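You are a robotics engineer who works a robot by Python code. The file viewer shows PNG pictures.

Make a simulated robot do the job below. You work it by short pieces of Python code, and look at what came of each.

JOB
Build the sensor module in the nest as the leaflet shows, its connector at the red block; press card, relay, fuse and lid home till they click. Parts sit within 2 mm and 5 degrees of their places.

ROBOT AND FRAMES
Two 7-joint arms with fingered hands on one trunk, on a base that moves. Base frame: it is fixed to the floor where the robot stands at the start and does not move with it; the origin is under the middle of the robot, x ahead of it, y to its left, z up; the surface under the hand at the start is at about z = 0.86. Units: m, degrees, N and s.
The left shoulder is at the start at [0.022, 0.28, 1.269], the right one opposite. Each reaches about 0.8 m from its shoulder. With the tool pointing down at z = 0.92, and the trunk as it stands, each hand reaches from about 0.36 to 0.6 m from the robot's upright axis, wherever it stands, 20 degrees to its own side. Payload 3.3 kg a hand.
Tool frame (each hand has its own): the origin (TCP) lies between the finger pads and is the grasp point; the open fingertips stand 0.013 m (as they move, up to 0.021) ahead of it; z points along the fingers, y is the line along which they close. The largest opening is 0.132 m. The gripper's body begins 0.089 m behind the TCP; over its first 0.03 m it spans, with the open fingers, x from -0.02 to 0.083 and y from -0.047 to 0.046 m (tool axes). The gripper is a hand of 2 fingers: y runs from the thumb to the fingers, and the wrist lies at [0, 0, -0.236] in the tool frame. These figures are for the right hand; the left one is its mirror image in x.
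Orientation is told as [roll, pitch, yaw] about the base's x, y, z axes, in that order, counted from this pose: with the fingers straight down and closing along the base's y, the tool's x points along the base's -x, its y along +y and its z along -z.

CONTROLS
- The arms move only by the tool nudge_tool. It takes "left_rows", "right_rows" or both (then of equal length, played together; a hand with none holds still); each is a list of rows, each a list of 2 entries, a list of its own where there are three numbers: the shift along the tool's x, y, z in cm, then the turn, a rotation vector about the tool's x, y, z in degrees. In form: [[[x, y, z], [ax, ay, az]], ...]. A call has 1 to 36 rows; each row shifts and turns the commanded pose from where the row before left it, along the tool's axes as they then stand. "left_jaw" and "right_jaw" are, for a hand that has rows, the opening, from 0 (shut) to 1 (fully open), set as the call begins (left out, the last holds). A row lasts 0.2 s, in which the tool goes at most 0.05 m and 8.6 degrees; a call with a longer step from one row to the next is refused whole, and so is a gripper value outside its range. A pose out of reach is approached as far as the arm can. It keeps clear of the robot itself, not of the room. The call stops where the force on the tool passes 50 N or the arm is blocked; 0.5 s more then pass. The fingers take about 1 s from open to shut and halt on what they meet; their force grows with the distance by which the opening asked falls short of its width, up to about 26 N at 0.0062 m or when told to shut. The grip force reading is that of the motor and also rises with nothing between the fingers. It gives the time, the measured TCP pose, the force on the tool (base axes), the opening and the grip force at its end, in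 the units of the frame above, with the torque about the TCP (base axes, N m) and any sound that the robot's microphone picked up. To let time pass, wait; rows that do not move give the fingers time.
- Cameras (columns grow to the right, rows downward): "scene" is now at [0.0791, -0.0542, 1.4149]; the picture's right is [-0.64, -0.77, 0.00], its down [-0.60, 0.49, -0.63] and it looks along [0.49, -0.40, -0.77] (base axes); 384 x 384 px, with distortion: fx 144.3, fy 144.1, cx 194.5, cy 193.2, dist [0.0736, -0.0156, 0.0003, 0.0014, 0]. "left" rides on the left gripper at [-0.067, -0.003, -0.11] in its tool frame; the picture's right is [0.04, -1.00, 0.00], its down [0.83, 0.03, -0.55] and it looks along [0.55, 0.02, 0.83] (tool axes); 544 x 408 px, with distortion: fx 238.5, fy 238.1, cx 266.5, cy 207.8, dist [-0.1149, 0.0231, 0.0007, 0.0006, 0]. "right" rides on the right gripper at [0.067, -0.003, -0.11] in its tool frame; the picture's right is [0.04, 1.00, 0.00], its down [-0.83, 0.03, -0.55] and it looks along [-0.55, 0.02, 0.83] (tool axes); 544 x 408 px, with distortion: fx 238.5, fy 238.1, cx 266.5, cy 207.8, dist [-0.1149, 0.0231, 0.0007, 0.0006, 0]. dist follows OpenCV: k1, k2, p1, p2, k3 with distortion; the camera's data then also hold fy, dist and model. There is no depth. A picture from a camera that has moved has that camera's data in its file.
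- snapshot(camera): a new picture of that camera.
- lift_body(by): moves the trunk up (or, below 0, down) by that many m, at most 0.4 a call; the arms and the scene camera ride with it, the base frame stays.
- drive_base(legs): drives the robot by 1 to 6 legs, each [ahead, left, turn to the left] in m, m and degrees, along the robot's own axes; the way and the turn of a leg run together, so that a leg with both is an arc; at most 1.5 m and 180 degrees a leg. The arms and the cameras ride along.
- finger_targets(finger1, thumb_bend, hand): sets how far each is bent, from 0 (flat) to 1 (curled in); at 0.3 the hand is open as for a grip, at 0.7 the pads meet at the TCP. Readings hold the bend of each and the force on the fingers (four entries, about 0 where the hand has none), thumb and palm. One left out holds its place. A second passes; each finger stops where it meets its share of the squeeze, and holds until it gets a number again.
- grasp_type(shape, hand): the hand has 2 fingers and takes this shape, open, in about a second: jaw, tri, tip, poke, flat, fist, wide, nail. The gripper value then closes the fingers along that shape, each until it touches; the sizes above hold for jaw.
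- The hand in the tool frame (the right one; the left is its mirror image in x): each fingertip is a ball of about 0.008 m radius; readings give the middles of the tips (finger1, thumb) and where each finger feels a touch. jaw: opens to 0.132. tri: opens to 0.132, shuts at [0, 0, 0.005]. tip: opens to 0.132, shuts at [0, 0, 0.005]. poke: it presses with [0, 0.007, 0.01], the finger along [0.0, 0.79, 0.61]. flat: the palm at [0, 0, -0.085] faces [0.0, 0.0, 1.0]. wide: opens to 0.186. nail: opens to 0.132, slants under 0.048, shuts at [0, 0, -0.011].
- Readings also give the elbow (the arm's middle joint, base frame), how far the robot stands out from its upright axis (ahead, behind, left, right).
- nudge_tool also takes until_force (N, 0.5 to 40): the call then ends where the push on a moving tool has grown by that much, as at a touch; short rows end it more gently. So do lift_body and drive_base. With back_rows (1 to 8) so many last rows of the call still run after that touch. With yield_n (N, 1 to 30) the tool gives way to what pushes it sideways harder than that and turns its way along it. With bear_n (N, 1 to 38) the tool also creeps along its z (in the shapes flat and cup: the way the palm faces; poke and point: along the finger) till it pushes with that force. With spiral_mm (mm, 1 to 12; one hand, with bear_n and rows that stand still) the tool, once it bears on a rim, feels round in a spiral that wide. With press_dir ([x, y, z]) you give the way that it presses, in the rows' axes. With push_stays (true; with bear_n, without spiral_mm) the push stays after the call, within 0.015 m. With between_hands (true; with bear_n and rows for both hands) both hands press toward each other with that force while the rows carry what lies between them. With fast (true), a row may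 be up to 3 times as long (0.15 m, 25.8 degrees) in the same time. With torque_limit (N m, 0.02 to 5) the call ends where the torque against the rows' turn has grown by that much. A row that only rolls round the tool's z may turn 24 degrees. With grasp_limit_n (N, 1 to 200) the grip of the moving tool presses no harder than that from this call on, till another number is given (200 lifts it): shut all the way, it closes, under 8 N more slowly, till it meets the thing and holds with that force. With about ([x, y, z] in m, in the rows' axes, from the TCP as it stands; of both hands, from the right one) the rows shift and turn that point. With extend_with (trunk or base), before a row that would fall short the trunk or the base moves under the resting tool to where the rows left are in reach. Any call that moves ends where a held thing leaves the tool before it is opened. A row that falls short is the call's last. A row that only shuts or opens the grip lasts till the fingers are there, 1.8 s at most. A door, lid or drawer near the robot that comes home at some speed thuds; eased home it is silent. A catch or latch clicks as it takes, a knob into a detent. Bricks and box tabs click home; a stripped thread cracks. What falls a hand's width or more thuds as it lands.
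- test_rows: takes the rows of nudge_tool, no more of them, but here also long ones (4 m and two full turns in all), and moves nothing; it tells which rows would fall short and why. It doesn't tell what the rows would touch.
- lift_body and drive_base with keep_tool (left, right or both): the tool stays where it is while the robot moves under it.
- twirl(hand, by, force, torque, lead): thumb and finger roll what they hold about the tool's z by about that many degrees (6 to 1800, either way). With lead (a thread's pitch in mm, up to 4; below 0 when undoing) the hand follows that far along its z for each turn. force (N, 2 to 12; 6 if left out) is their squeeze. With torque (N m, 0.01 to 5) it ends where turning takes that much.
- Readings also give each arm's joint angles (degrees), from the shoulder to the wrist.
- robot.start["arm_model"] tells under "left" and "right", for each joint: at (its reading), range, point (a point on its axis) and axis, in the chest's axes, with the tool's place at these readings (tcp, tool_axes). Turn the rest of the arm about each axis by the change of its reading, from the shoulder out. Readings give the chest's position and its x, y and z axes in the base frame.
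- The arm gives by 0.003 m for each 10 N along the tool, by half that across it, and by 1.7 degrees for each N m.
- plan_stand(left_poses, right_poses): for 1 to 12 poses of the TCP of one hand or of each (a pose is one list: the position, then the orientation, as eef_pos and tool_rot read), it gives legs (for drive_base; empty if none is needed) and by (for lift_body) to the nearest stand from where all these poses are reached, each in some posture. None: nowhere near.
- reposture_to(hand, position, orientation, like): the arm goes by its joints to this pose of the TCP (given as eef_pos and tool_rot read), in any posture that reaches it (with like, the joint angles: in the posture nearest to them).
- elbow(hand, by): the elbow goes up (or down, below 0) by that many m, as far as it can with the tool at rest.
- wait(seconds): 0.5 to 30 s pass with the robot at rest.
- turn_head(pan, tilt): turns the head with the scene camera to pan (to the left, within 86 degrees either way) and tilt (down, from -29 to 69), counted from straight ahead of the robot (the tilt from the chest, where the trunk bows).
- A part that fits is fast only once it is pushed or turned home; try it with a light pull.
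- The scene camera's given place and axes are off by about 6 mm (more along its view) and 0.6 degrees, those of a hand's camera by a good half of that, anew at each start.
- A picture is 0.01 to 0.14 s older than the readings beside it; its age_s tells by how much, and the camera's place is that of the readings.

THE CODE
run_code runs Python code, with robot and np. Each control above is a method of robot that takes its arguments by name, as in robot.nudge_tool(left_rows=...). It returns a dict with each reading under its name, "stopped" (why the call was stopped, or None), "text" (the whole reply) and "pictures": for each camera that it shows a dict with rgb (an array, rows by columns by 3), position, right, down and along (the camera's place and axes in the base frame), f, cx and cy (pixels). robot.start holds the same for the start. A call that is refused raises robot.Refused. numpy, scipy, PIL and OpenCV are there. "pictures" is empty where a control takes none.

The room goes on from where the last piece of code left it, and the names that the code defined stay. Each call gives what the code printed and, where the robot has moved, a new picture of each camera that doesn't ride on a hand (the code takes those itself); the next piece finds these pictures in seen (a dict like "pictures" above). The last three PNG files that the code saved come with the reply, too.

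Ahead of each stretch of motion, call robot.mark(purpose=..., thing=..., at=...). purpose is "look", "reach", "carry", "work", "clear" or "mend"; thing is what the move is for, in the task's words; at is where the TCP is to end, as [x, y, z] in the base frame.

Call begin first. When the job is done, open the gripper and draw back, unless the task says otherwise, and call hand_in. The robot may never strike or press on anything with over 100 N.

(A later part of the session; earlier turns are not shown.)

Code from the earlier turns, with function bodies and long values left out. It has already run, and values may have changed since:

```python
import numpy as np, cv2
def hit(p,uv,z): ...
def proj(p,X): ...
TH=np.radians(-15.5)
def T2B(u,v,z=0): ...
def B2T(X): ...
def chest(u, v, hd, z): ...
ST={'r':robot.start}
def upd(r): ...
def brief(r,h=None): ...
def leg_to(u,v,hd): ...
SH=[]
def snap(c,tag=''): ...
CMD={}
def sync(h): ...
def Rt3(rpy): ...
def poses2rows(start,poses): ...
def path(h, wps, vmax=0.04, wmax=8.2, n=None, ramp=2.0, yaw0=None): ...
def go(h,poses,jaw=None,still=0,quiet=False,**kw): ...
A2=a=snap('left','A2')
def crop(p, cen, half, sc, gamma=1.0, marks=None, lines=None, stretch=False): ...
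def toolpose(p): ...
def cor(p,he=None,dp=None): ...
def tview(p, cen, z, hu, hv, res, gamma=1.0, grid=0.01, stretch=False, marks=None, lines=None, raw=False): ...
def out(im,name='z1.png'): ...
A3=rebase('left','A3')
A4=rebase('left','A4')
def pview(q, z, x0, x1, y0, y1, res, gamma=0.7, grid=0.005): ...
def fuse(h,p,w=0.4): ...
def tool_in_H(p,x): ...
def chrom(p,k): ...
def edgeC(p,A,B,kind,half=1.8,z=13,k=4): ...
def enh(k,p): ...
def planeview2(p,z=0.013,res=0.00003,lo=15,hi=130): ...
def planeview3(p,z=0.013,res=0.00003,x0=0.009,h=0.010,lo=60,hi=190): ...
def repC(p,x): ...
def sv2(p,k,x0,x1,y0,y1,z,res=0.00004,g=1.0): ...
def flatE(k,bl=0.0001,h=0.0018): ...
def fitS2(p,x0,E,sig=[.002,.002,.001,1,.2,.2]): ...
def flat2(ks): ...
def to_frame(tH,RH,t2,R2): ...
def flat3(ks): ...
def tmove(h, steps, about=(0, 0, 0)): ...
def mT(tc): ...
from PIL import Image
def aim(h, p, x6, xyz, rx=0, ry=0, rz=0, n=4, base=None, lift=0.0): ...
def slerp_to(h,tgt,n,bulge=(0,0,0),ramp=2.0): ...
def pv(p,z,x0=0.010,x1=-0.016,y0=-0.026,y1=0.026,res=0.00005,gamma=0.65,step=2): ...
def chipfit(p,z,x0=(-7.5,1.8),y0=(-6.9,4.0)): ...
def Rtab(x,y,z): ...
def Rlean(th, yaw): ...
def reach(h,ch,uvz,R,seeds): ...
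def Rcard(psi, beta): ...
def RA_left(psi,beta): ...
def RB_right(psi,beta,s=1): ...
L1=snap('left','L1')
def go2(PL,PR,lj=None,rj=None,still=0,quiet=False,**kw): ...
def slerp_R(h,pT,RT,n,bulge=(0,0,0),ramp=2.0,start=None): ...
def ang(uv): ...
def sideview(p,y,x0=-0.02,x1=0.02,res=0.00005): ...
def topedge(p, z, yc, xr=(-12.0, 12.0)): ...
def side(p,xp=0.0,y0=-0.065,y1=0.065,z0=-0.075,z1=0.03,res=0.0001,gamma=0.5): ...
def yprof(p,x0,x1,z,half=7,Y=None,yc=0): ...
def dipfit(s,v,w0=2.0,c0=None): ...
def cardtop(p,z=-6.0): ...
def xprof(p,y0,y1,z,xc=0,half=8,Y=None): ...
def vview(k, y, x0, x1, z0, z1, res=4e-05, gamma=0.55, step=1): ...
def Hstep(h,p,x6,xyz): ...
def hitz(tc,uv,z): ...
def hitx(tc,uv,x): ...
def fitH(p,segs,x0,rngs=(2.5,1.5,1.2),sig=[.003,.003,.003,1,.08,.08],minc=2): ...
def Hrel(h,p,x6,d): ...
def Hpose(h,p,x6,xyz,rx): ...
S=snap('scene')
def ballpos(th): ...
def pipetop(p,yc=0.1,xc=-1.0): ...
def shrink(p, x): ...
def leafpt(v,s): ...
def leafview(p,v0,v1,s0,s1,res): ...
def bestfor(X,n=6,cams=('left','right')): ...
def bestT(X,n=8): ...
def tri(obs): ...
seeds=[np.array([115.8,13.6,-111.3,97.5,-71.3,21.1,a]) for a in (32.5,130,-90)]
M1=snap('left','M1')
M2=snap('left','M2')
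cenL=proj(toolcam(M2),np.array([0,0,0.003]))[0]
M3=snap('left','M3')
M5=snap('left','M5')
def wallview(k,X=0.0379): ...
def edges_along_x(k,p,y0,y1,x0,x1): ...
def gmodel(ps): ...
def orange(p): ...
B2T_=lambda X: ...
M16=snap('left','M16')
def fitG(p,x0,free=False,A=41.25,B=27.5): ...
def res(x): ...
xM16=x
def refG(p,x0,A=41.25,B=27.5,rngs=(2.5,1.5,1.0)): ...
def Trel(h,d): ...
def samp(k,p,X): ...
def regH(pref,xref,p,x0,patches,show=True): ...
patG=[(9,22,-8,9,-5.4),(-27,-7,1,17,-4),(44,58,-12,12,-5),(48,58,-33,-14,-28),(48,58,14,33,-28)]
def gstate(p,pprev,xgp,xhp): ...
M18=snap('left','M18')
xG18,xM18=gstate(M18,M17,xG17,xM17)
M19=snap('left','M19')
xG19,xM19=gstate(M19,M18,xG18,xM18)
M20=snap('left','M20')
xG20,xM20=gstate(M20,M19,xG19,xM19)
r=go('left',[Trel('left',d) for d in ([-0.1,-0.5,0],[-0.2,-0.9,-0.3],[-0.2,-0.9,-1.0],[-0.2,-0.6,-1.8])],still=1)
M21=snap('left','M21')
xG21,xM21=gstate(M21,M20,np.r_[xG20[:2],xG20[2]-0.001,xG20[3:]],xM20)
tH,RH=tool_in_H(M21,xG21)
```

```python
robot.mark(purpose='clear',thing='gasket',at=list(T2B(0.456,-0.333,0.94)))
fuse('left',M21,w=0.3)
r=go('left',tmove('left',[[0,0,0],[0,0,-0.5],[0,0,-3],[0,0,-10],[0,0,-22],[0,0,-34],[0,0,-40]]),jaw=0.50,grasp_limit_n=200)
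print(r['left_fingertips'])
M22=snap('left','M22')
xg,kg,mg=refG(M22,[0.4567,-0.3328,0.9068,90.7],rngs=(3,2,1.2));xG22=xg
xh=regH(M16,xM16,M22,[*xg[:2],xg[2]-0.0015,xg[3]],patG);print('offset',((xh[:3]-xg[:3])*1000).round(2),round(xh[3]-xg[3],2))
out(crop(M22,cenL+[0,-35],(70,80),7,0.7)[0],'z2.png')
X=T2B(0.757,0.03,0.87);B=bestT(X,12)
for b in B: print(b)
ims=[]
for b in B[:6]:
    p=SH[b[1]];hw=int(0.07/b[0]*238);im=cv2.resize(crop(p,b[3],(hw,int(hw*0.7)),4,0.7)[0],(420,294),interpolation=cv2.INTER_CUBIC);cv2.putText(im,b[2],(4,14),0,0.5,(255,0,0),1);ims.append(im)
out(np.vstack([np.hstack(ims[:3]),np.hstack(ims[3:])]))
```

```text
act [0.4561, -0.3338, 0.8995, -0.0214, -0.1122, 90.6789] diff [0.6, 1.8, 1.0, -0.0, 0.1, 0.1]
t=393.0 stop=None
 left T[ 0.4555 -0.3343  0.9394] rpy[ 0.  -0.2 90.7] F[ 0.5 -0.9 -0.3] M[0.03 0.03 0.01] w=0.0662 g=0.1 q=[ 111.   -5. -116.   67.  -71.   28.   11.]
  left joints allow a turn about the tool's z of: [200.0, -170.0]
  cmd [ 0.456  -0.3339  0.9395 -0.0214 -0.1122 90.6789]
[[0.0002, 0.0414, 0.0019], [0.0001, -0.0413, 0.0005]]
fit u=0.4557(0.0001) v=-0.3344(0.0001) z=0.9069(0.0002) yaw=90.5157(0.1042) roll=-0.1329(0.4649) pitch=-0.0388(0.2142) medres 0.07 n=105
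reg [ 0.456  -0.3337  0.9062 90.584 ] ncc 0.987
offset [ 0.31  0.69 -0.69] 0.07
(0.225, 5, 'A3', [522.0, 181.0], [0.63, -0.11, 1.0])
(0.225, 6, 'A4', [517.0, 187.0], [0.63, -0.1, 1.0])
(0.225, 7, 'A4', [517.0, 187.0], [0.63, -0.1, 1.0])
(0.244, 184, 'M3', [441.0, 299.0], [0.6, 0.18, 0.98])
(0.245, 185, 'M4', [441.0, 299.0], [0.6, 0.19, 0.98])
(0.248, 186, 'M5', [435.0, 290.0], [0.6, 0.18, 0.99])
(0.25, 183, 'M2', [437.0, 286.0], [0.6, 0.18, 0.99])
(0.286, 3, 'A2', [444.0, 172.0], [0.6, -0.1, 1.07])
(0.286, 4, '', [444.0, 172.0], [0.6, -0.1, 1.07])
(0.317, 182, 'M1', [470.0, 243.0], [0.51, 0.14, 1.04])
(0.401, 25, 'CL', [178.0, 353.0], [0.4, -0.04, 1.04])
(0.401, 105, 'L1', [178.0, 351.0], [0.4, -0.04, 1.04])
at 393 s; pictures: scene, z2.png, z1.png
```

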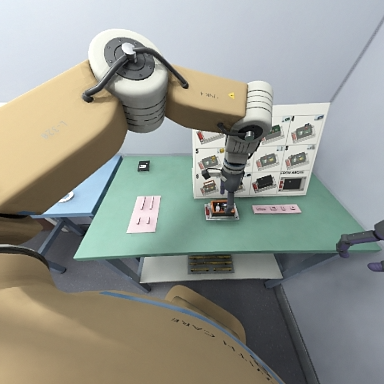

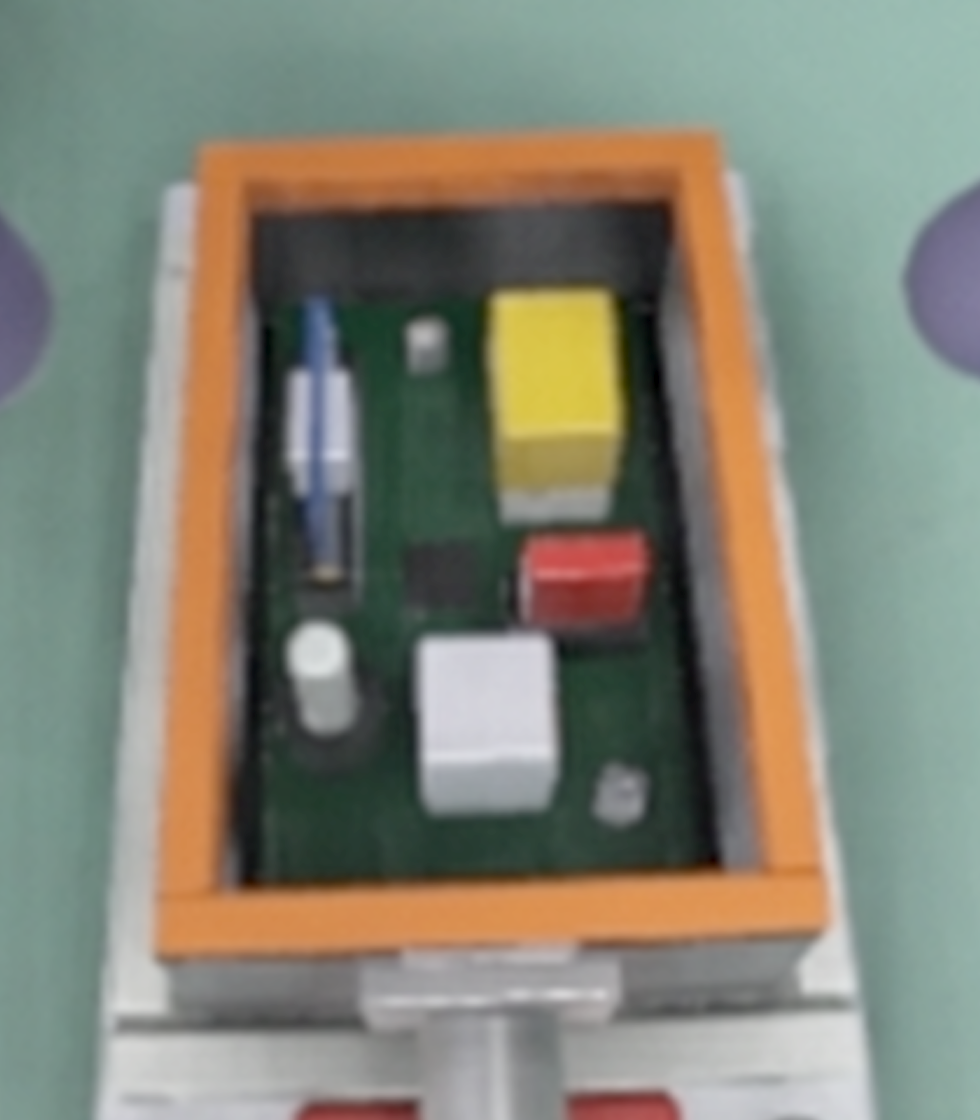

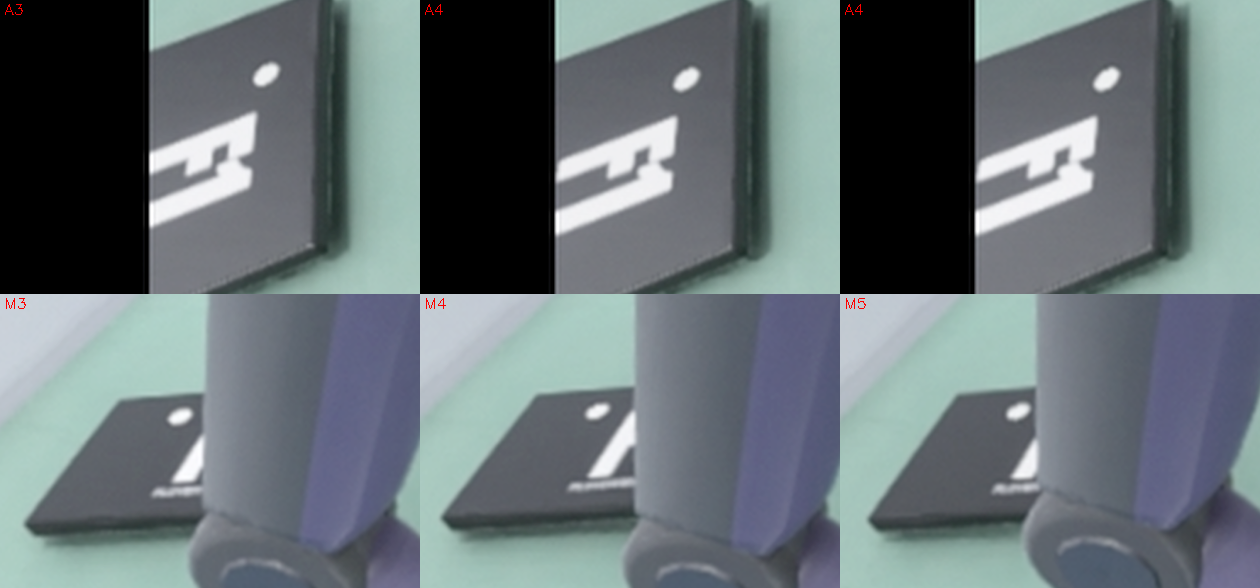

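```python
def blob(p,X,rad=5):
    uv=proj(cor(p),[X])[0];x0,y0=int(round(uv[0])),int(round(uv[1]));g=p['rgb'][y0-rad-3:y0+rad+4,x0-rad-3:x0+rad+4].astype(float).mean(2)
    m_=(g>(g.max()+np.median(g))/2).astype(np.uint8);n,lab,st,ce=cv2.connectedComponentsWithStats(m_)
    i=1+np.argmin(np.linalg.norm(ce[1:]-(rad+3),axis=1));return ce[i]+[x0-rad-3,y0-rad-3]
obs=[(p,blob(p,T2B(0.772,0.017,0.871))) for p in (A3,A4,A2,M1,M2,M3,M5,L1)]
print([o[1].round(1).tolist() for o in obs]);print(tri(obs))
zt=tri(obs)[0][2]
out(np.vstack([np.hstack([tview(p,(0.757,0.03),zt,0.056,0.045,0.0002,0.7,0.01) for p in pp]) for pp in ((A3,A2,M1),(M2,L1,M3))]))
```

```text
[[502.3, 206.2], [497.1, 210.5], [431.8, 189.0], [473.9, 253.4], [446.0, 294.2], [450.7, 307.0], [445.1, 299.4], [166.5, 354.5]]
(array([0.77280735, 0.01807419, 0.87078447]), [0.5, 0.1, 1.4, 0.1, 1.0, 0.6, 0.2, 2.0])
at 393 s; pictures: z1.png
```

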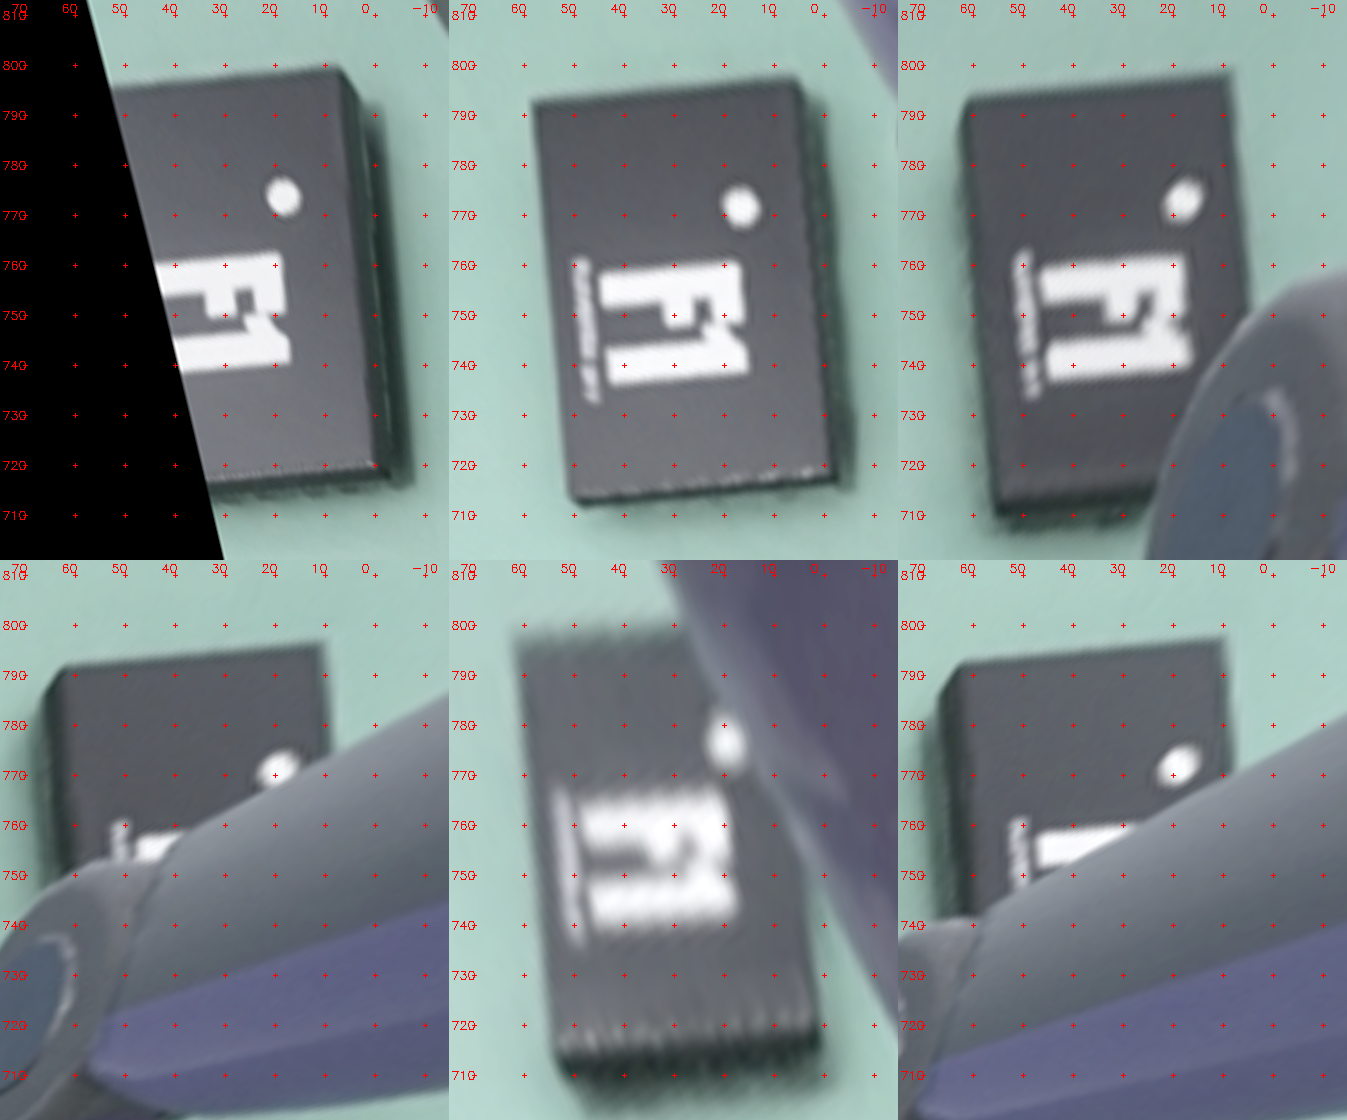

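```python
S4=snap('scene')
a=Image.fromarray(S4['rgb'][220:384,60:340]).resize((1120,656),Image.LANCZOS)
b=Image.fromarray(S['rgb'][220:384,60:340]).resize((1120,656),Image.LANCZOS)
out(np.vstack([np.array(a),np.array(b)]))
print(B2T(S4['position']),B2T(S['position']),ST['r']['stands out'],robot.start['stands out'])
print(robot.plan_stand(left_poses=[list(T2B(0.7565,0.030,0.868))+[0,0,5+np.degrees(TH)],list(T2B(0.7565,0.030,0.91))+[0,0,5+np.degrees(TH)],list(T2B(0.4557,-0.3335,0.905))+[0,0,90.5+np.degrees(TH)]]))
```

```text
[ 0.12765256 -0.21033617  1.3496    ] [ 0.12999232 -0.17087574  1.348     ] [0.518, 0.3, 0.336, 0.481] [0.374, 0.281, 0.341, 0.564]
{'stopped': None, 'text': 'legs: [[0.075, 0.0, 0.0], [0.0, 0.0, -30.0]]\nby: 0.0', 'legs': [[0.075, 0.0, 0.0], [0.0, 0.0, -30.0]], 'by': 0.0, 'pictures': {}}
at 393 s; pictures: scene, z1.png
```

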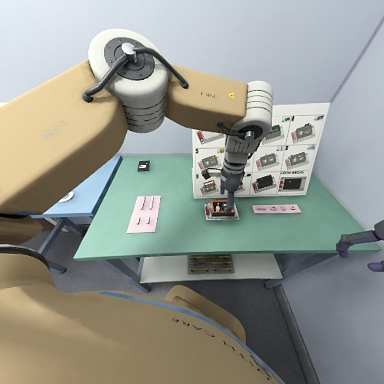

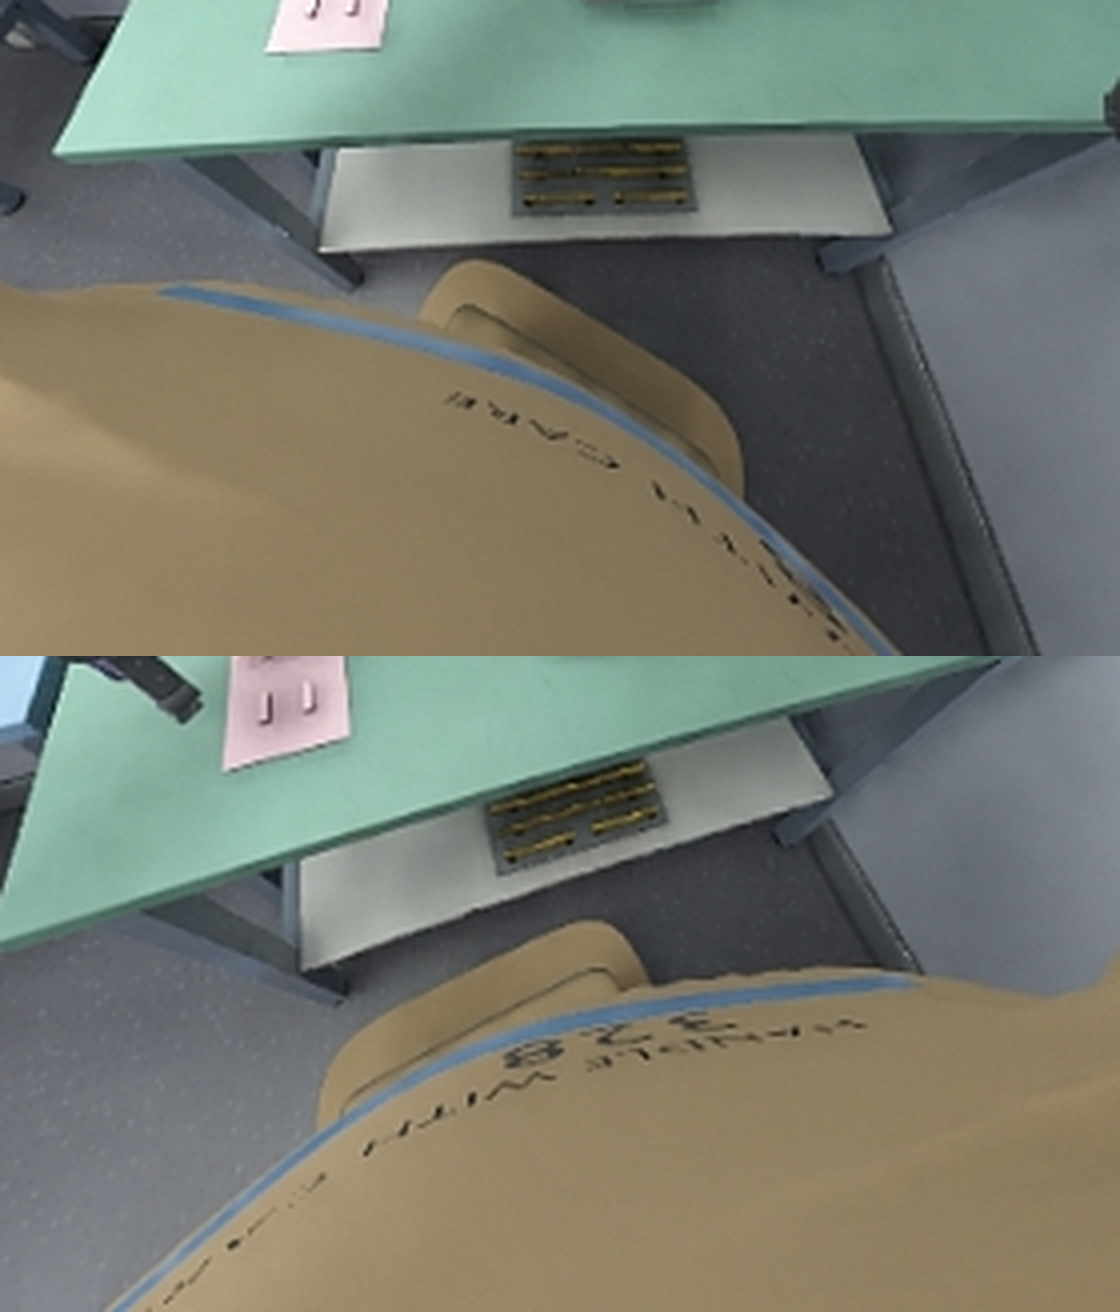

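```python
g=lambda x,y:(60+x/4-0.375,220+y/4-0.375)
q4=cor(S4) if 'cam' in S4 and False else S4
def hT(p,uv,z): return B2T(hit(p,np.array([uv],float),z)[0]).round(3)
print('leg feet',hT(S4,g(358,287),0),hT(S4,g(825,270),0),hT(S,g(342,1002-656),0),hT(S,g(782,840-656),0))
for z in (0.15,0.2,0.25,0.3): print(z,'shelf',hT(S4,g(320,250),z),hT(S4,g(890,232),z),hT(S4,g(500,242),z))
x_,y_,a_h=ST['r']['robot x, y, heading'];c0=B2T([x_,y_,0]);hd=np.radians(a_h)-TH
for z in (0.1,0.2,0.3):
    P_=np.array([hT(S4,g(*q),z) for q in ((420,315),(445,275),(475,259),(510,268),(600,328),(700,390),(732,425),(745,490))])[:,:2]-c0[:2]
    Rm=np.array([[np.cos(hd),np.sin(hd)],[-np.sin(hd),np.cos(hd)]]);print(z,(P_@Rm.T).round(3).tolist(),np.linalg.norm(P_,axis=1).round(3))
print(c0,np.degrees(hd))
```

```text
leg feet [0.34  0.133 0.   ] [ 0.336 -0.765  0.   ] [0.338 0.138 0.   ] [ 0.349 -0.771  0.   ]
0.15 shelf [0.373 0.171 0.15 ] [ 0.366 -0.839  0.15 ] [ 0.369 -0.146  0.15 ]
0.2 shelf [0.363 0.155 0.2  ] [ 0.356 -0.813  0.2  ] [ 0.359 -0.148  0.2  ]
0.25 shelf [0.353 0.139 0.25 ] [ 0.346 -0.786  0.25 ] [ 0.348 -0.151  0.25 ]
0.3 shelf [0.342 0.123 0.3  ] [ 0.337 -0.76   0.3  ] [ 0.338 -0.154  0.3  ]
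0.1 [[0.14, 0.284], [0.206, 0.274], [0.249, 0.236], [0.264, 0.173], [0.255, -0.004], [0.253, -0.174], [0.234, -0.228], [0.175, -0.259]] [0.317 0.343 0.343 0.316 0.255 0.306 0.327 0.312]
0.2 [[0.137, 0.263], [0.198, 0.255], [0.237, 0.22], [0.25, 0.162], [0.242, -0.001], [0.24, -0.158], [0.223, -0.207], [0.169, -0.235]] [0.297 0.323 0.324 0.298 0.242 0.287 0.304 0.289]
0.3 [[0.134, 0.243], [0.189, 0.236], [0.225, 0.204], [0.237, 0.15], [0.23, 0.003], [0.228, -0.141], [0.213, -0.186], [0.163, -0.212]] [0.278 0.302 0.304 0.281 0.23  0.268 0.283 0.267]
[ 0.02419371 -0.19388606  0.        ] -27.299999999999997
at 393 s; pictures: none, as the robot has not moved
```

```python
sd=[np.array([105,63,-132,40,-70,30,-140])]
for z in (1.2,1.27):
  for v in (-0.17,-0.13):
    for hd in (-50,-55,-60):
        ch=chest(0.004,v,hd,z)
        o=[reach('left',ch,(0.7565,0.03,zz),Rt3([0,0,5]),sd) for zz in (0.866,0.89,0.92)]
        b=reach('left',ch,(0.4555,-0.3335,0.91),Rt3([0,0,90]),seeds[:1])
        print(z,v,hd,'lid',[q[0] for q in o],o[0][1],'nest',b[0],b[1])
```

```text
1.2 -0.17 -50 lid [np.float64(-7.7), np.float64(-10.1), np.float64(-15.1)] [  89.   52. -143.   16.  -65.   51. -149.] nest 20.4 [ 114.   24. -127.   96.  -61.   18.   30.]
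1.2 -0.17 -55 lid [np.float64(3.3), np.float64(-2.6), np.float64(-5.1)] [  91.   61. -144.   19.  -66.   49. -151.] nest 20.1 [ 116.   32. -127.  104.  -63.   15.   33.]
1.2 -0.17 -60 lid [np.float64(11.6), np.float64(6.9), np.float64(-5.5)] [  96.   72. -135.   25.  -72.   37. -157.] nest 19.1 [ 117.   40. -128.  111.  -65.   12.   37.]
1.2 -0.13 -50 lid [np.float64(-7.8), np.float64(-9.3), np.float64(-13.7)] [  89.   48. -142.   16.  -67.   49. -145.] nest 19.6 [ 110.   17. -124.   83.  -64.   22.   25.]
1.2 -0.13 -55 lid [np.float64(7.0), np.float64(3.2), np.float64(-3.2)] [  91.   57. -140.   20.  -69.   46. -148.] nest 19.8 [ 114.   25. -127.   93.  -62.   19.   31.]
1.2 -0.13 -60 lid [np.float64(11.9), np.float64(7.0), np.float64(2.2)] [ 101.   71. -135.   33.  -72.   31. -150.] nest 19.4 [ 115.   33. -128.  101.  -63.   16.   35.]
1.27 -0.17 -50 lid [np.float64(-4.8), np.float64(-7.7), np.float64(-7.1)] [  73.   50. -145.   11.  -42.   59. -129.] nest 22.0 [ 101.   25. -122.   91.  -62.    9.   26.]
1.27 -0.17 -55 lid [np.float64(9.0), np.float64(8.2), np.float64(5.6)] [  72.   58. -138.   14.  -49.   55. -137.] nest 21.2 [ 101.   33. -122.   98.  -63.    5.   29.]
1.27 -0.17 -60 lid [np.float64(20.4), np.float64(19.1), np.float64(14.2)] [  73.   69. -127.   23.  -55.   44. -144.] nest 20.3 [ 102.   41. -123.  106.  -64.    2.   33.]
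1.27 -0.13 -50 lid [np.float64(-5.4), np.float64(-10.9), np.float64(-7.7)] [  76.   46. -145.   13.  -45.   56. -127.] nest 22.3 [  99.   17. -123.   78.  -62.   14.   23.]
1.27 -0.13 -55 lid [np.float64(9.4), np.float64(9.8), np.float64(8.5)] [  74.   54. -138.   14.  -52.   52. -135.] nest 21.8 [ 100.   25. -122.   87.  -62.   10.   27.]
1.27 -0.13 -60 lid [np.float64(22.9), np.float64(19.0), np.float64(13.8)] [  76.   67. -124.   25.  -59.   38. -143.] nest 21.1 [ 101.   34. -122.   95.  -63.    6.   31.]
at 393 s; pictures: none, as the robot has not moved
```

```python
sd=[np.array([105,50,-128,80,-70,20,-110])]
for pt in ((0.62,-0.03),(0.65,-0.04),(0.67,-0.02),(0.62,-0.09),(0.66,-0.09),(0.69,0.0)):
    print(pt,[ (lambda q:(float(q[0]),int(q[1][6])))(reach('left',chest(u,v,hd,1.27),(*pt,0.915),Rt3([0,0,15]),sd)) for u,v,hd in ((0.024,-0.194,-27.3),(0.012,-0.17,-40),(0.006,-0.15,-50),(0.004,-0.13,-60))])
```

```text
(0.62, -0.03) [(20.2, -107), (18.1, -102), (13.4, -101), (21.5, -96)]
(0.65, -0.04) [(18.0, -116), (18.3, -107), (16.1, -105), (7.0, -106)]
(0.67, -0.02) [(16.6, -126), (17.6, -115), (14.9, -111), (7.1, -114)]
(0.62, -0.09) [(19.9, -103), (18.7, -96), (16.2, -93), (10.8, -92)]
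(0.66, -0.09) [(13.5, -119), (19.1, -105), (18.1, -101), (13.0, -100)]
(0.69, 0.0) [(-3.2, -123), (17.7, -121), (16.0, -118), (8.3, -121)]
at 393 s; pictures: none, as the robot has not moved
```

```python
robot.mark(purpose='reach',thing='lid',at=list(T2B(0.7565,0.030,0.866)))
r=upd(robot.lift_body(by=0.07));brief(r);print(r['chest position'])
sync('left');sync('right')
P=path('left',[[0.462,-0.25,1.0,80],[0.51,-0.13,0.975,55],[0.60,-0.07,0.94,25],[0.655,-0.05,0.92,10]],vmax=0.04,ramp=2)
print(len(P));t=robot.test_rows(left_rows=poses2rows(CMD['left'],P));print(t['text'][:300])
if t['text'].startswith('every row'): r=go('left',P)
```

```text
t=394.4 stop=None
 left T[ 0.4567 -0.3351  1.0083] rpy[-0.1 -0.2 90.6] F[-1.   0.  -0.1] M[ 0.02 -0.05  0.  ] w=0.0662 g=0.1 q=[ 104.   -5. -106.   60.  -82.   20.    3.]
 right T[ 0.2382 -0.5843  1.0681] rpy[ -0.2  -0.1 -32.9] F[-0.4 -0.   0. ] M[-0.02  0.01 -0.01] w=0.0324 g=0.1 q=[ 118.   34. -104.  111.  -84.   21.   81.]
[-0.0231, -0.2013, 1.269]
14
every row is in reach
left fingertips at the last pose, as now bent (base frame): [[0.62, -0.18, 0.919], [0.613, -0.262, 0.92]]
t=398.4 stop=None
 left T[ 0.6521 -0.0478  0.9204] rpy[ 0.   0.3 10.2] F[-0.1  0.3  0.4] M[-0.02 -0.03 -0.04] w=0.0662 g=0.0 q=[  98.   31. -128.   52.  -66.   26. -118.]
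  left joints allow a turn about the tool's z of: [60.0, -310.0]
  cmd [ 0.655 -0.05   0.92   0.     0.    10.   ]
at 398 s; pictures: scene
```

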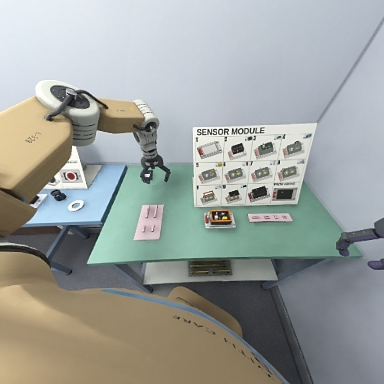

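```python
x_,y_,a_h=ST['r']['robot x, y, heading'];print(B2T([x_,y_,0]),a_h-np.degrees(TH))
leg=leg_to(0.003,-0.135,-59);print(leg)
# the arc's path in the table frame, with the base corner's reach toward the shelf
c0=B2T([x_,y_,0]);h0=np.radians(a_h)-TH;pos=c0[:2].copy();cs=np.array([(0.206,0.274),(0.249,0.236),(0.264,0.173)])
for i in range(21):
    h_=h0+np.radians(leg[2])*i/20;Rm=np.array([[np.cos(h_),-np.sin(h_)],[np.sin(h_),np.cos(h_)]])
    if i%4==0: print(i,pos.round(4),round(np.degrees(h_),1),(pos[0]+(cs@Rm.T)[:,0].max()).round(4))
    pos=pos+Rm@np.array(leg[:2])/20
```

```text
[ 0.02419371 -0.19388606  0.        ] -27.299999999999997
[-0.05645227961100896, 0.02883299101697448, -31.700000000000006]
0 [ 0.0242 -0.1939] -27.3 0.3537
4 [ 0.0172 -0.1833] -33.6 0.3553
8 [ 0.0115 -0.172 ] -40.0 0.3539
12 [ 0.007  -0.1601] -46.3 0.3497
16 [ 0.0039 -0.1478] -52.7 0.3467
20 [ 0.0022 -0.1353] -59.0 0.3431
at 398 s; pictures: none, as the robot has not moved
```

```python
r=upd(robot.drive_base(legs=[leg],keep_tool='left'));brief(r)
sync('left');sync('right')
x_,y_,a_h=r['robot x, y, heading'];print(B2T([x_,y_,0]),a_h-np.degrees(TH),r['chest position'])
M23=snap('left','M23')
out(M23['rgb'][::-1,::-1].copy())
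P=path('left',[[0.73,0.008,0.912,6],[0.7555,0.029,0.898,5],[0.7565,0.030,0.888,5]],vmax=0.03,ramp=2)
P2=P+[(T2B(0.7565,0.03,0.862),Rt3([0,0,5]))]
print(len(P));t=robot.test_rows(left_rows=poses2rows(CMD['left'],P2));print(t['text'][:600])
```

```text
t=403.4 stop=None
 left T[ 0.6522 -0.0462  0.9206] rpy[-0.1  0.3 10.5] F[-0.9 -0.2 -0.1] M[ 0.   -0.01  0.01] w=0.0662 g=0.1 q=[ 112.   88. -122.   88.  -79.    1. -111.]
 right T[-0.0158 -0.5796  1.0684] rpy[ -0.4  -0.2 -64.3] F[-0.1  0.3 -0.9] M[ 0.04 -0.04  0.  ] w=0.0324 g=0.0 q=[ 118.   34. -104.  110.  -84.   22.   80.]
[ 0.00424499 -0.1395406   0.        ] -58.599999999999994 [-0.0288, -0.1383, 1.2679]
7
every row is in reach
left fingertips at the last pose, as now bent (base frame): [[0.744, -0.133, 0.859], [0.729, -0.214, 0.86]]
at 403 s; pictures: scene, z1.png
```

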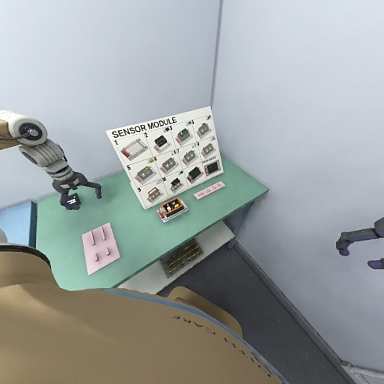

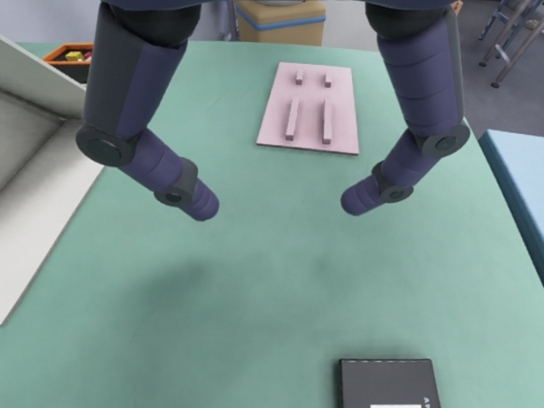

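```python
for p,pts in ((M1,((2,168),(50,126),(98,88))),):
    for (x,y) in pts: print(B2T(hit(cor(p),np.array([[543-x,407-y]],float),0.860)[0]).round(3))
out(np.hstack([tview(p,(0.82,0.03),0.860,0.1,0.1,0.0005,0.8,0.02) for p in (M1,L1,M2)]))
```

```text
[0.862 0.048 0.86 ]
[ 0.859 -0.027  0.86 ]
[ 0.849 -0.118  0.86 ]
at 403 s; pictures: z1.png
```

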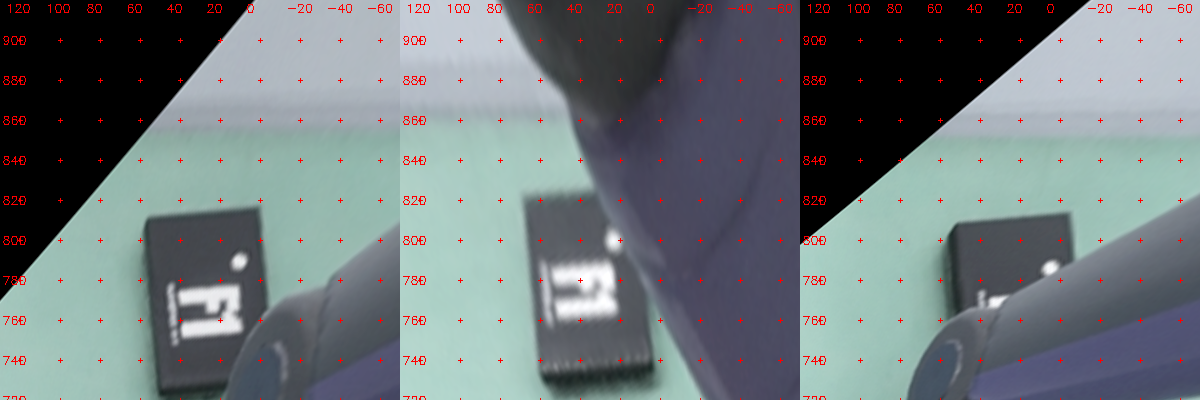

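```python
fuse('left',M23,w=0.2)
P=path('left',[[0.728,0.008,0.912,6],[0.753,0.028,0.898,5],[0.7555,0.030,0.889,5]],vmax=0.025,ramp=2.5)
r=go('left',P,still=1)
print(r['left_fingertips'])
M24=snap('left','M24')
out(crop(M24,cenL+[0,-20],(135,110),4.5,0.7)[0],'z2.png')
print(B2T(toolpose(M24)[0]).round(4),B2T(M24['tcp']).round(4))
```

```text
act [0.6521, -0.0456, 0.9203, -0.0938, 0.3165, 10.5252] diff [-0.0, 0.6, -0.3, 0.0, 0.0, 0.0]
t=406.1 stop=None
 left T[0.7559 0.0283 0.8891] rpy[-0.  -0.3  4.9] F[-0.3  0.3  0.2] M[ 0.03  0.05 -0.01] w=0.0662 g=0.1 q=[  91.   72. -130.   36.  -63.   31. -144.]
  left joints allow a turn about the tool's z of: [30.0, -330.0]
  cmd [0.7555 0.03   0.889  0.     0.     5.    ]
[[0.0002, 0.0414, 0.0019], [0.0001, -0.0413, 0.0005]]
[0.7548 0.0294 0.8904] [0.7559 0.0283 0.8891]
at 406 s; pictures: scene, z2.png
```

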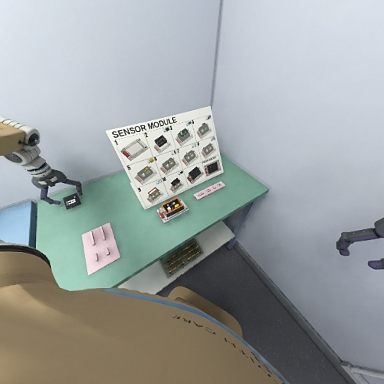

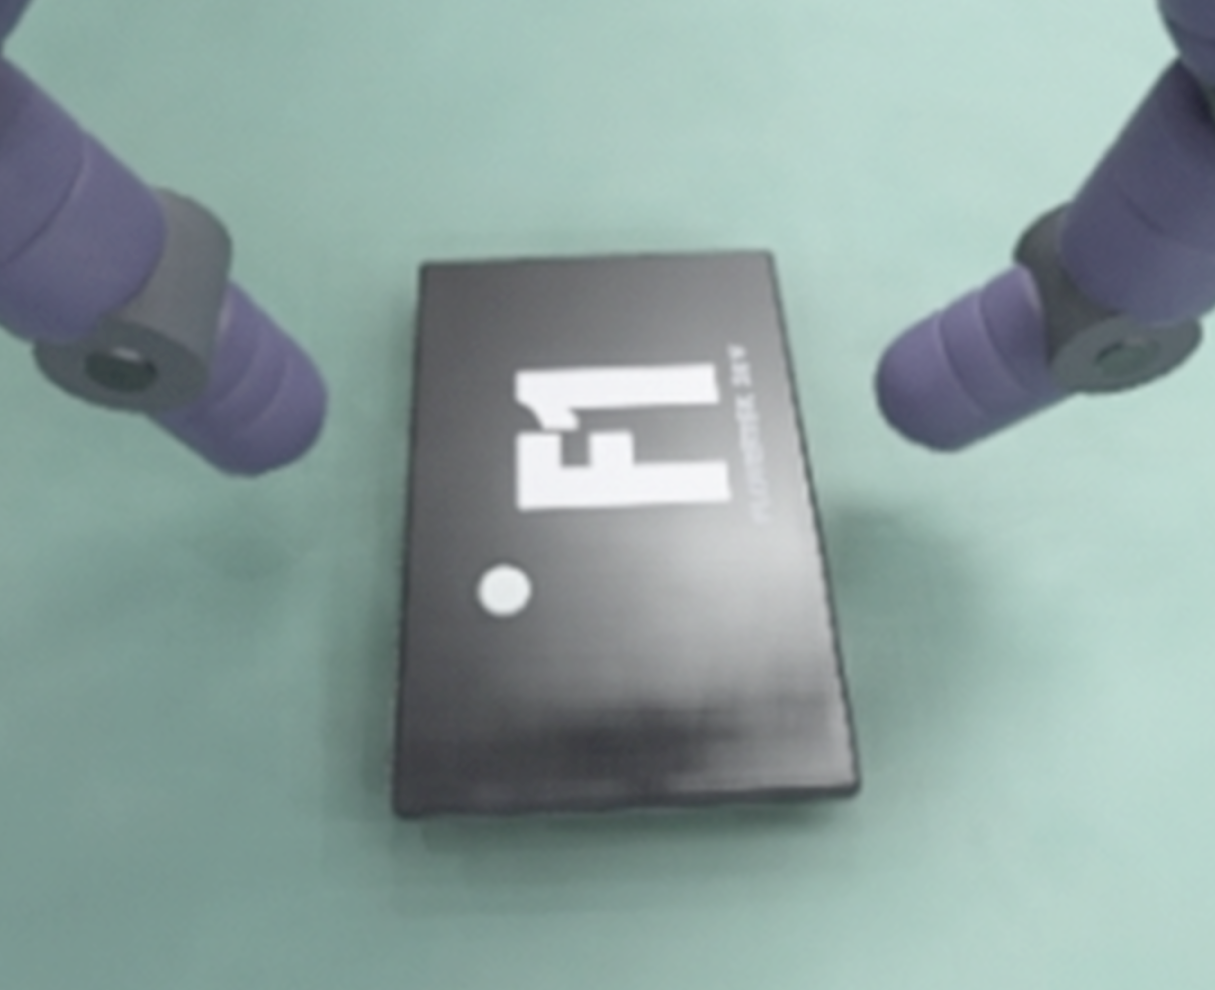

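```python
Al,Bl=41.0,27.25
def segsLid(A=Al,B=Bl,near=True,gap=False):
    s=[([-A,B-1,0],[-A,-B+1,0])]
    if near: s+=[([A,B-1,-3],[A,-B+1,-3])]
    for sg in (1,-1):
        s+=[([A-1,sg*B,0],[8,sg*B,0]),([-A+1,sg*B,0],[-20,sg*B,0])] if gap else [([A-1,sg*B,0],[-A+1,sg*B,0])]
    return s
x,k,m=fitH(M24,segsLid(),[0.7565,0.0297,0.870,5],rngs=(8,5,3,1.5,1.0),sig=[.004,.004,.004,2,.003,.003],minc=4);xL24=x
tH,RH=tool_in_H(M24,x);print('lid in tool',(-RH.T@tH*1000).round(2),RH.round(3))
L=[proj(cor(M24),np.linspace(e[1],e[2],8)) for e in m(x)]
out(crop(M24,cenL+[-5,-28],(65,75),7,0.7,lines=L)[0],'z2.png')
out(pview(k,0,-0.046,0.048,-0.032,0.032,0.0001,0.7,0.005))
```

```text
fit u=0.7565(0.0001) v=0.0297(0.0001) z=0.8681(0.0002) yaw=5.1637(0.1422) roll=-0.0000(0.0060) pitch=0.0006(0.0061) medres 0.23 n=122
lid in tool [-1.7   0.18 22.27] [[-1.     0.005  0.002]
 [ 0.005  1.    -0.002]
 [-0.002 -0.002 -1.   ]]
at 406 s; pictures: z2.png, z1.png
```

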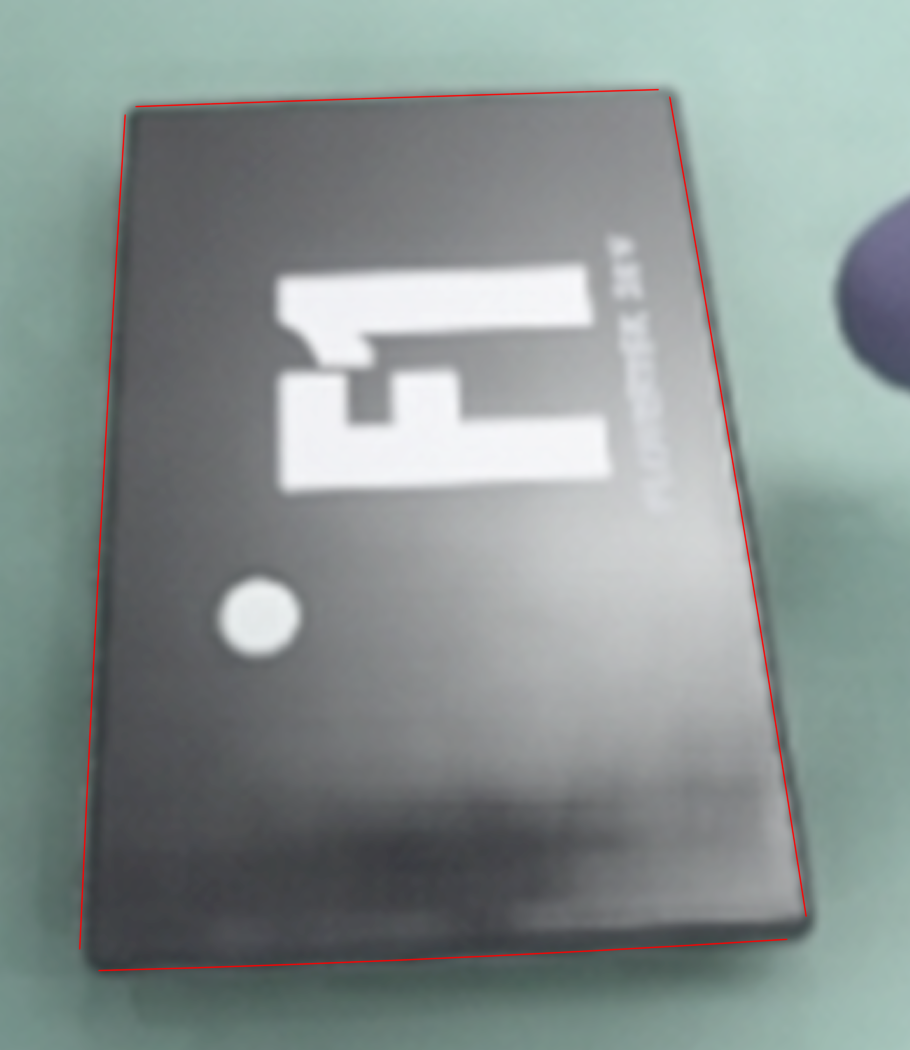

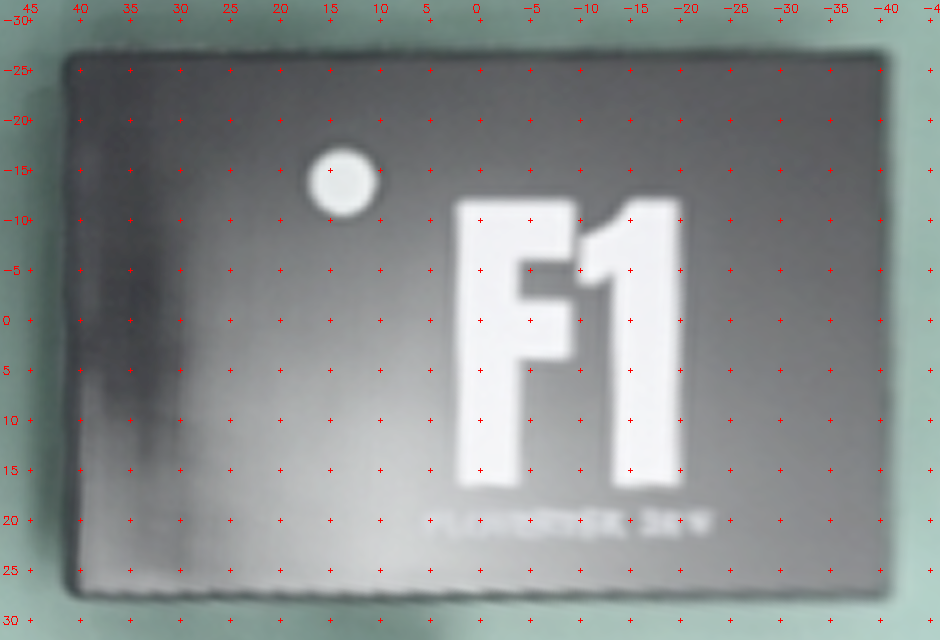

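```python
fuse('left',M24)
r=go('left',tmove('left',[[-0.8,0.5,1.5],[-1.6,1.0,6],[-1.8,1.1,12],[-1.8,1.1,16.5],[-1.8,1.1,18.0]]),jaw=0.47,still=1)
print(r['left_fingertips'])
M25=snap('left','M25')
x,k,m=fitH(M25,segsLid(),xL24,rngs=(4,2.5,1.5,1.0),sig=[.004,.004,.004,2,.003,.003],minc=4);xL25=x
tH,RH=tool_in_H(M25,x);print('lid in tool',(-RH.T@tH*1000).round(2))
out(crop(M25,cenL+[0,-20],(135,110),4.5,0.7)[0],'z2.png')
out(pv(M25,0.001,x0=0.012,x1=-0.012,y0=-0.040,y1=0.040,res=0.00007,gamma=0.7))
```

```text
act [0.7554, 0.0293, 0.8894, -0.0427, -0.1255, 4.9384] diff [-0.1, -0.7, 0.4, -0.0, -0.1, -0.1]
t=407.5 stop=None
 left T[0.757  0.0299 0.8708] rpy[0.1 0.2 4.9] F[-0.5  0.4  0.5] M[0.   0.03 0.  ] w=0.0624 g=0.0 q=[  84.   69. -130.   33.  -58.   36. -141.]
  left joints allow a turn about the tool's z of: [40.0, -320.0]
  cmd [ 0.7572  0.0306  0.8714 -0.0427 -0.1255  4.9384]
[[-0.0004, 0.0391, -0.0015], [-0.0001, -0.0395, -0.0021]]
fit u=0.7560(0.0001) v=0.0305(0.0000) z=0.8680(0.0001) yaw=4.8185(0.1142) roll=0.0001(0.0060) pitch=0.0007(0.0061) medres 0.19 n=130
lid in tool [ 0.23 -0.82  2.65]
at 408 s; pictures: scene, z2.png, z1.png
```

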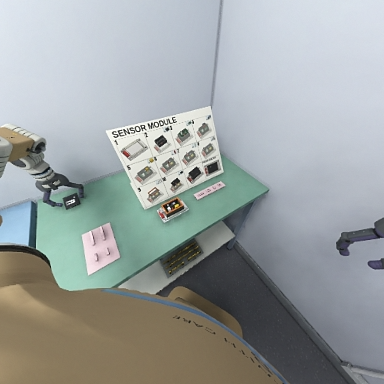

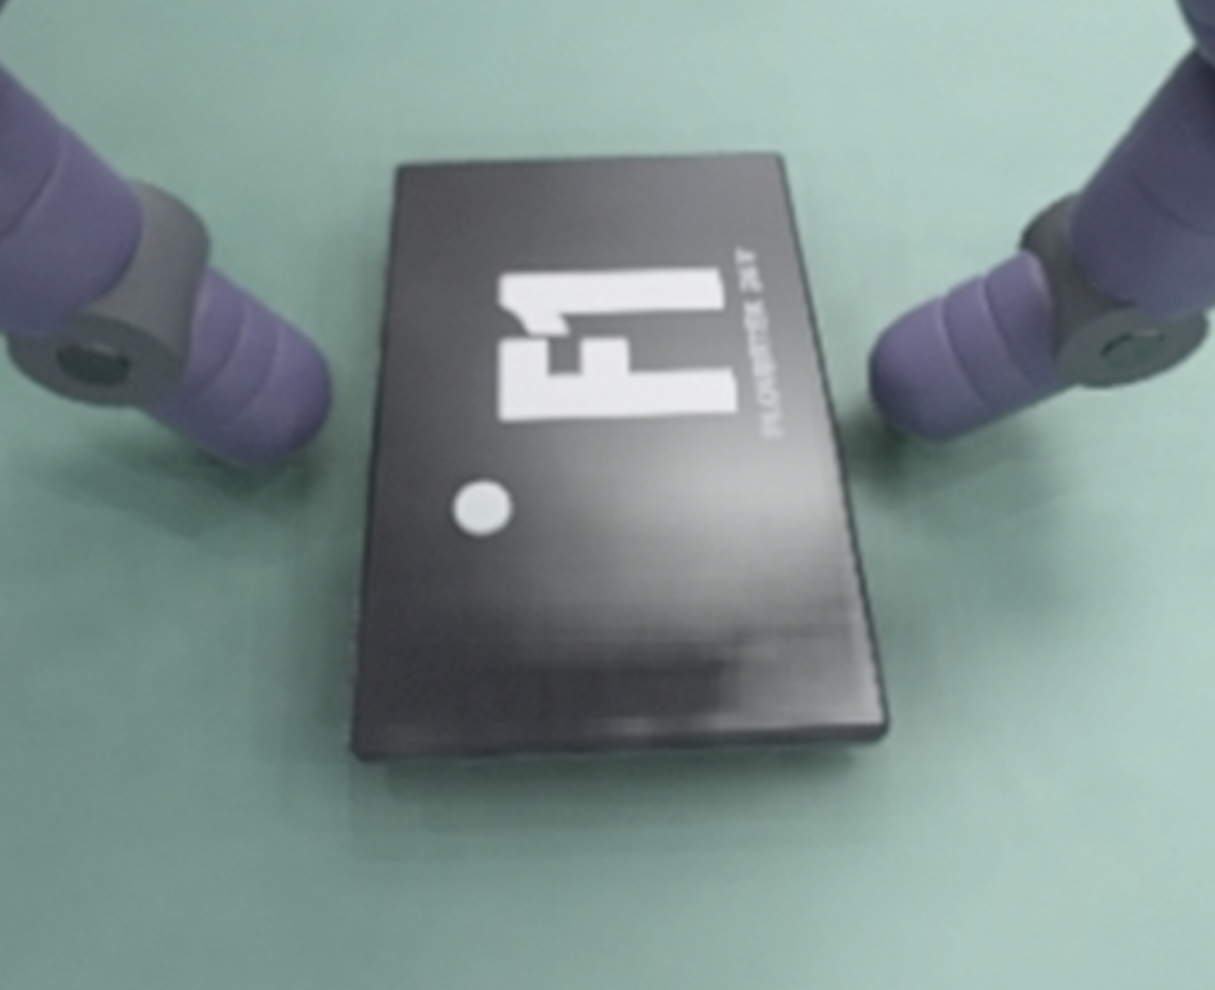

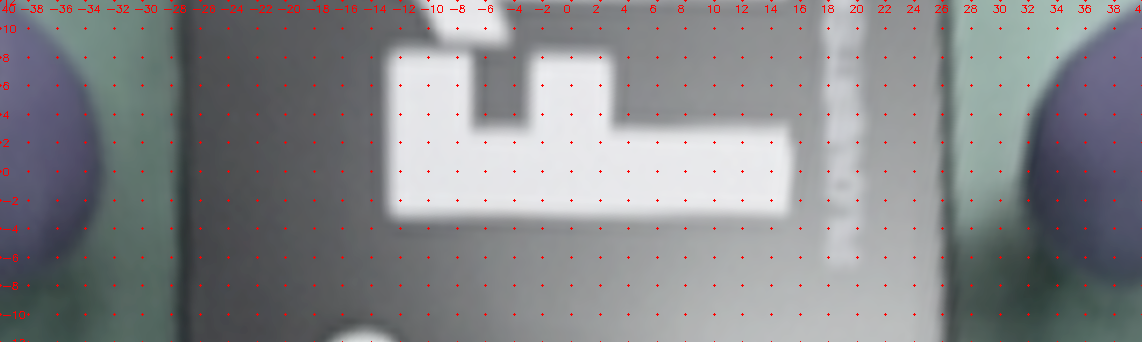

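```python
M26=snap('left','M26')
```

```text
at 408 s; pictures: none, as the robot has not moved
```

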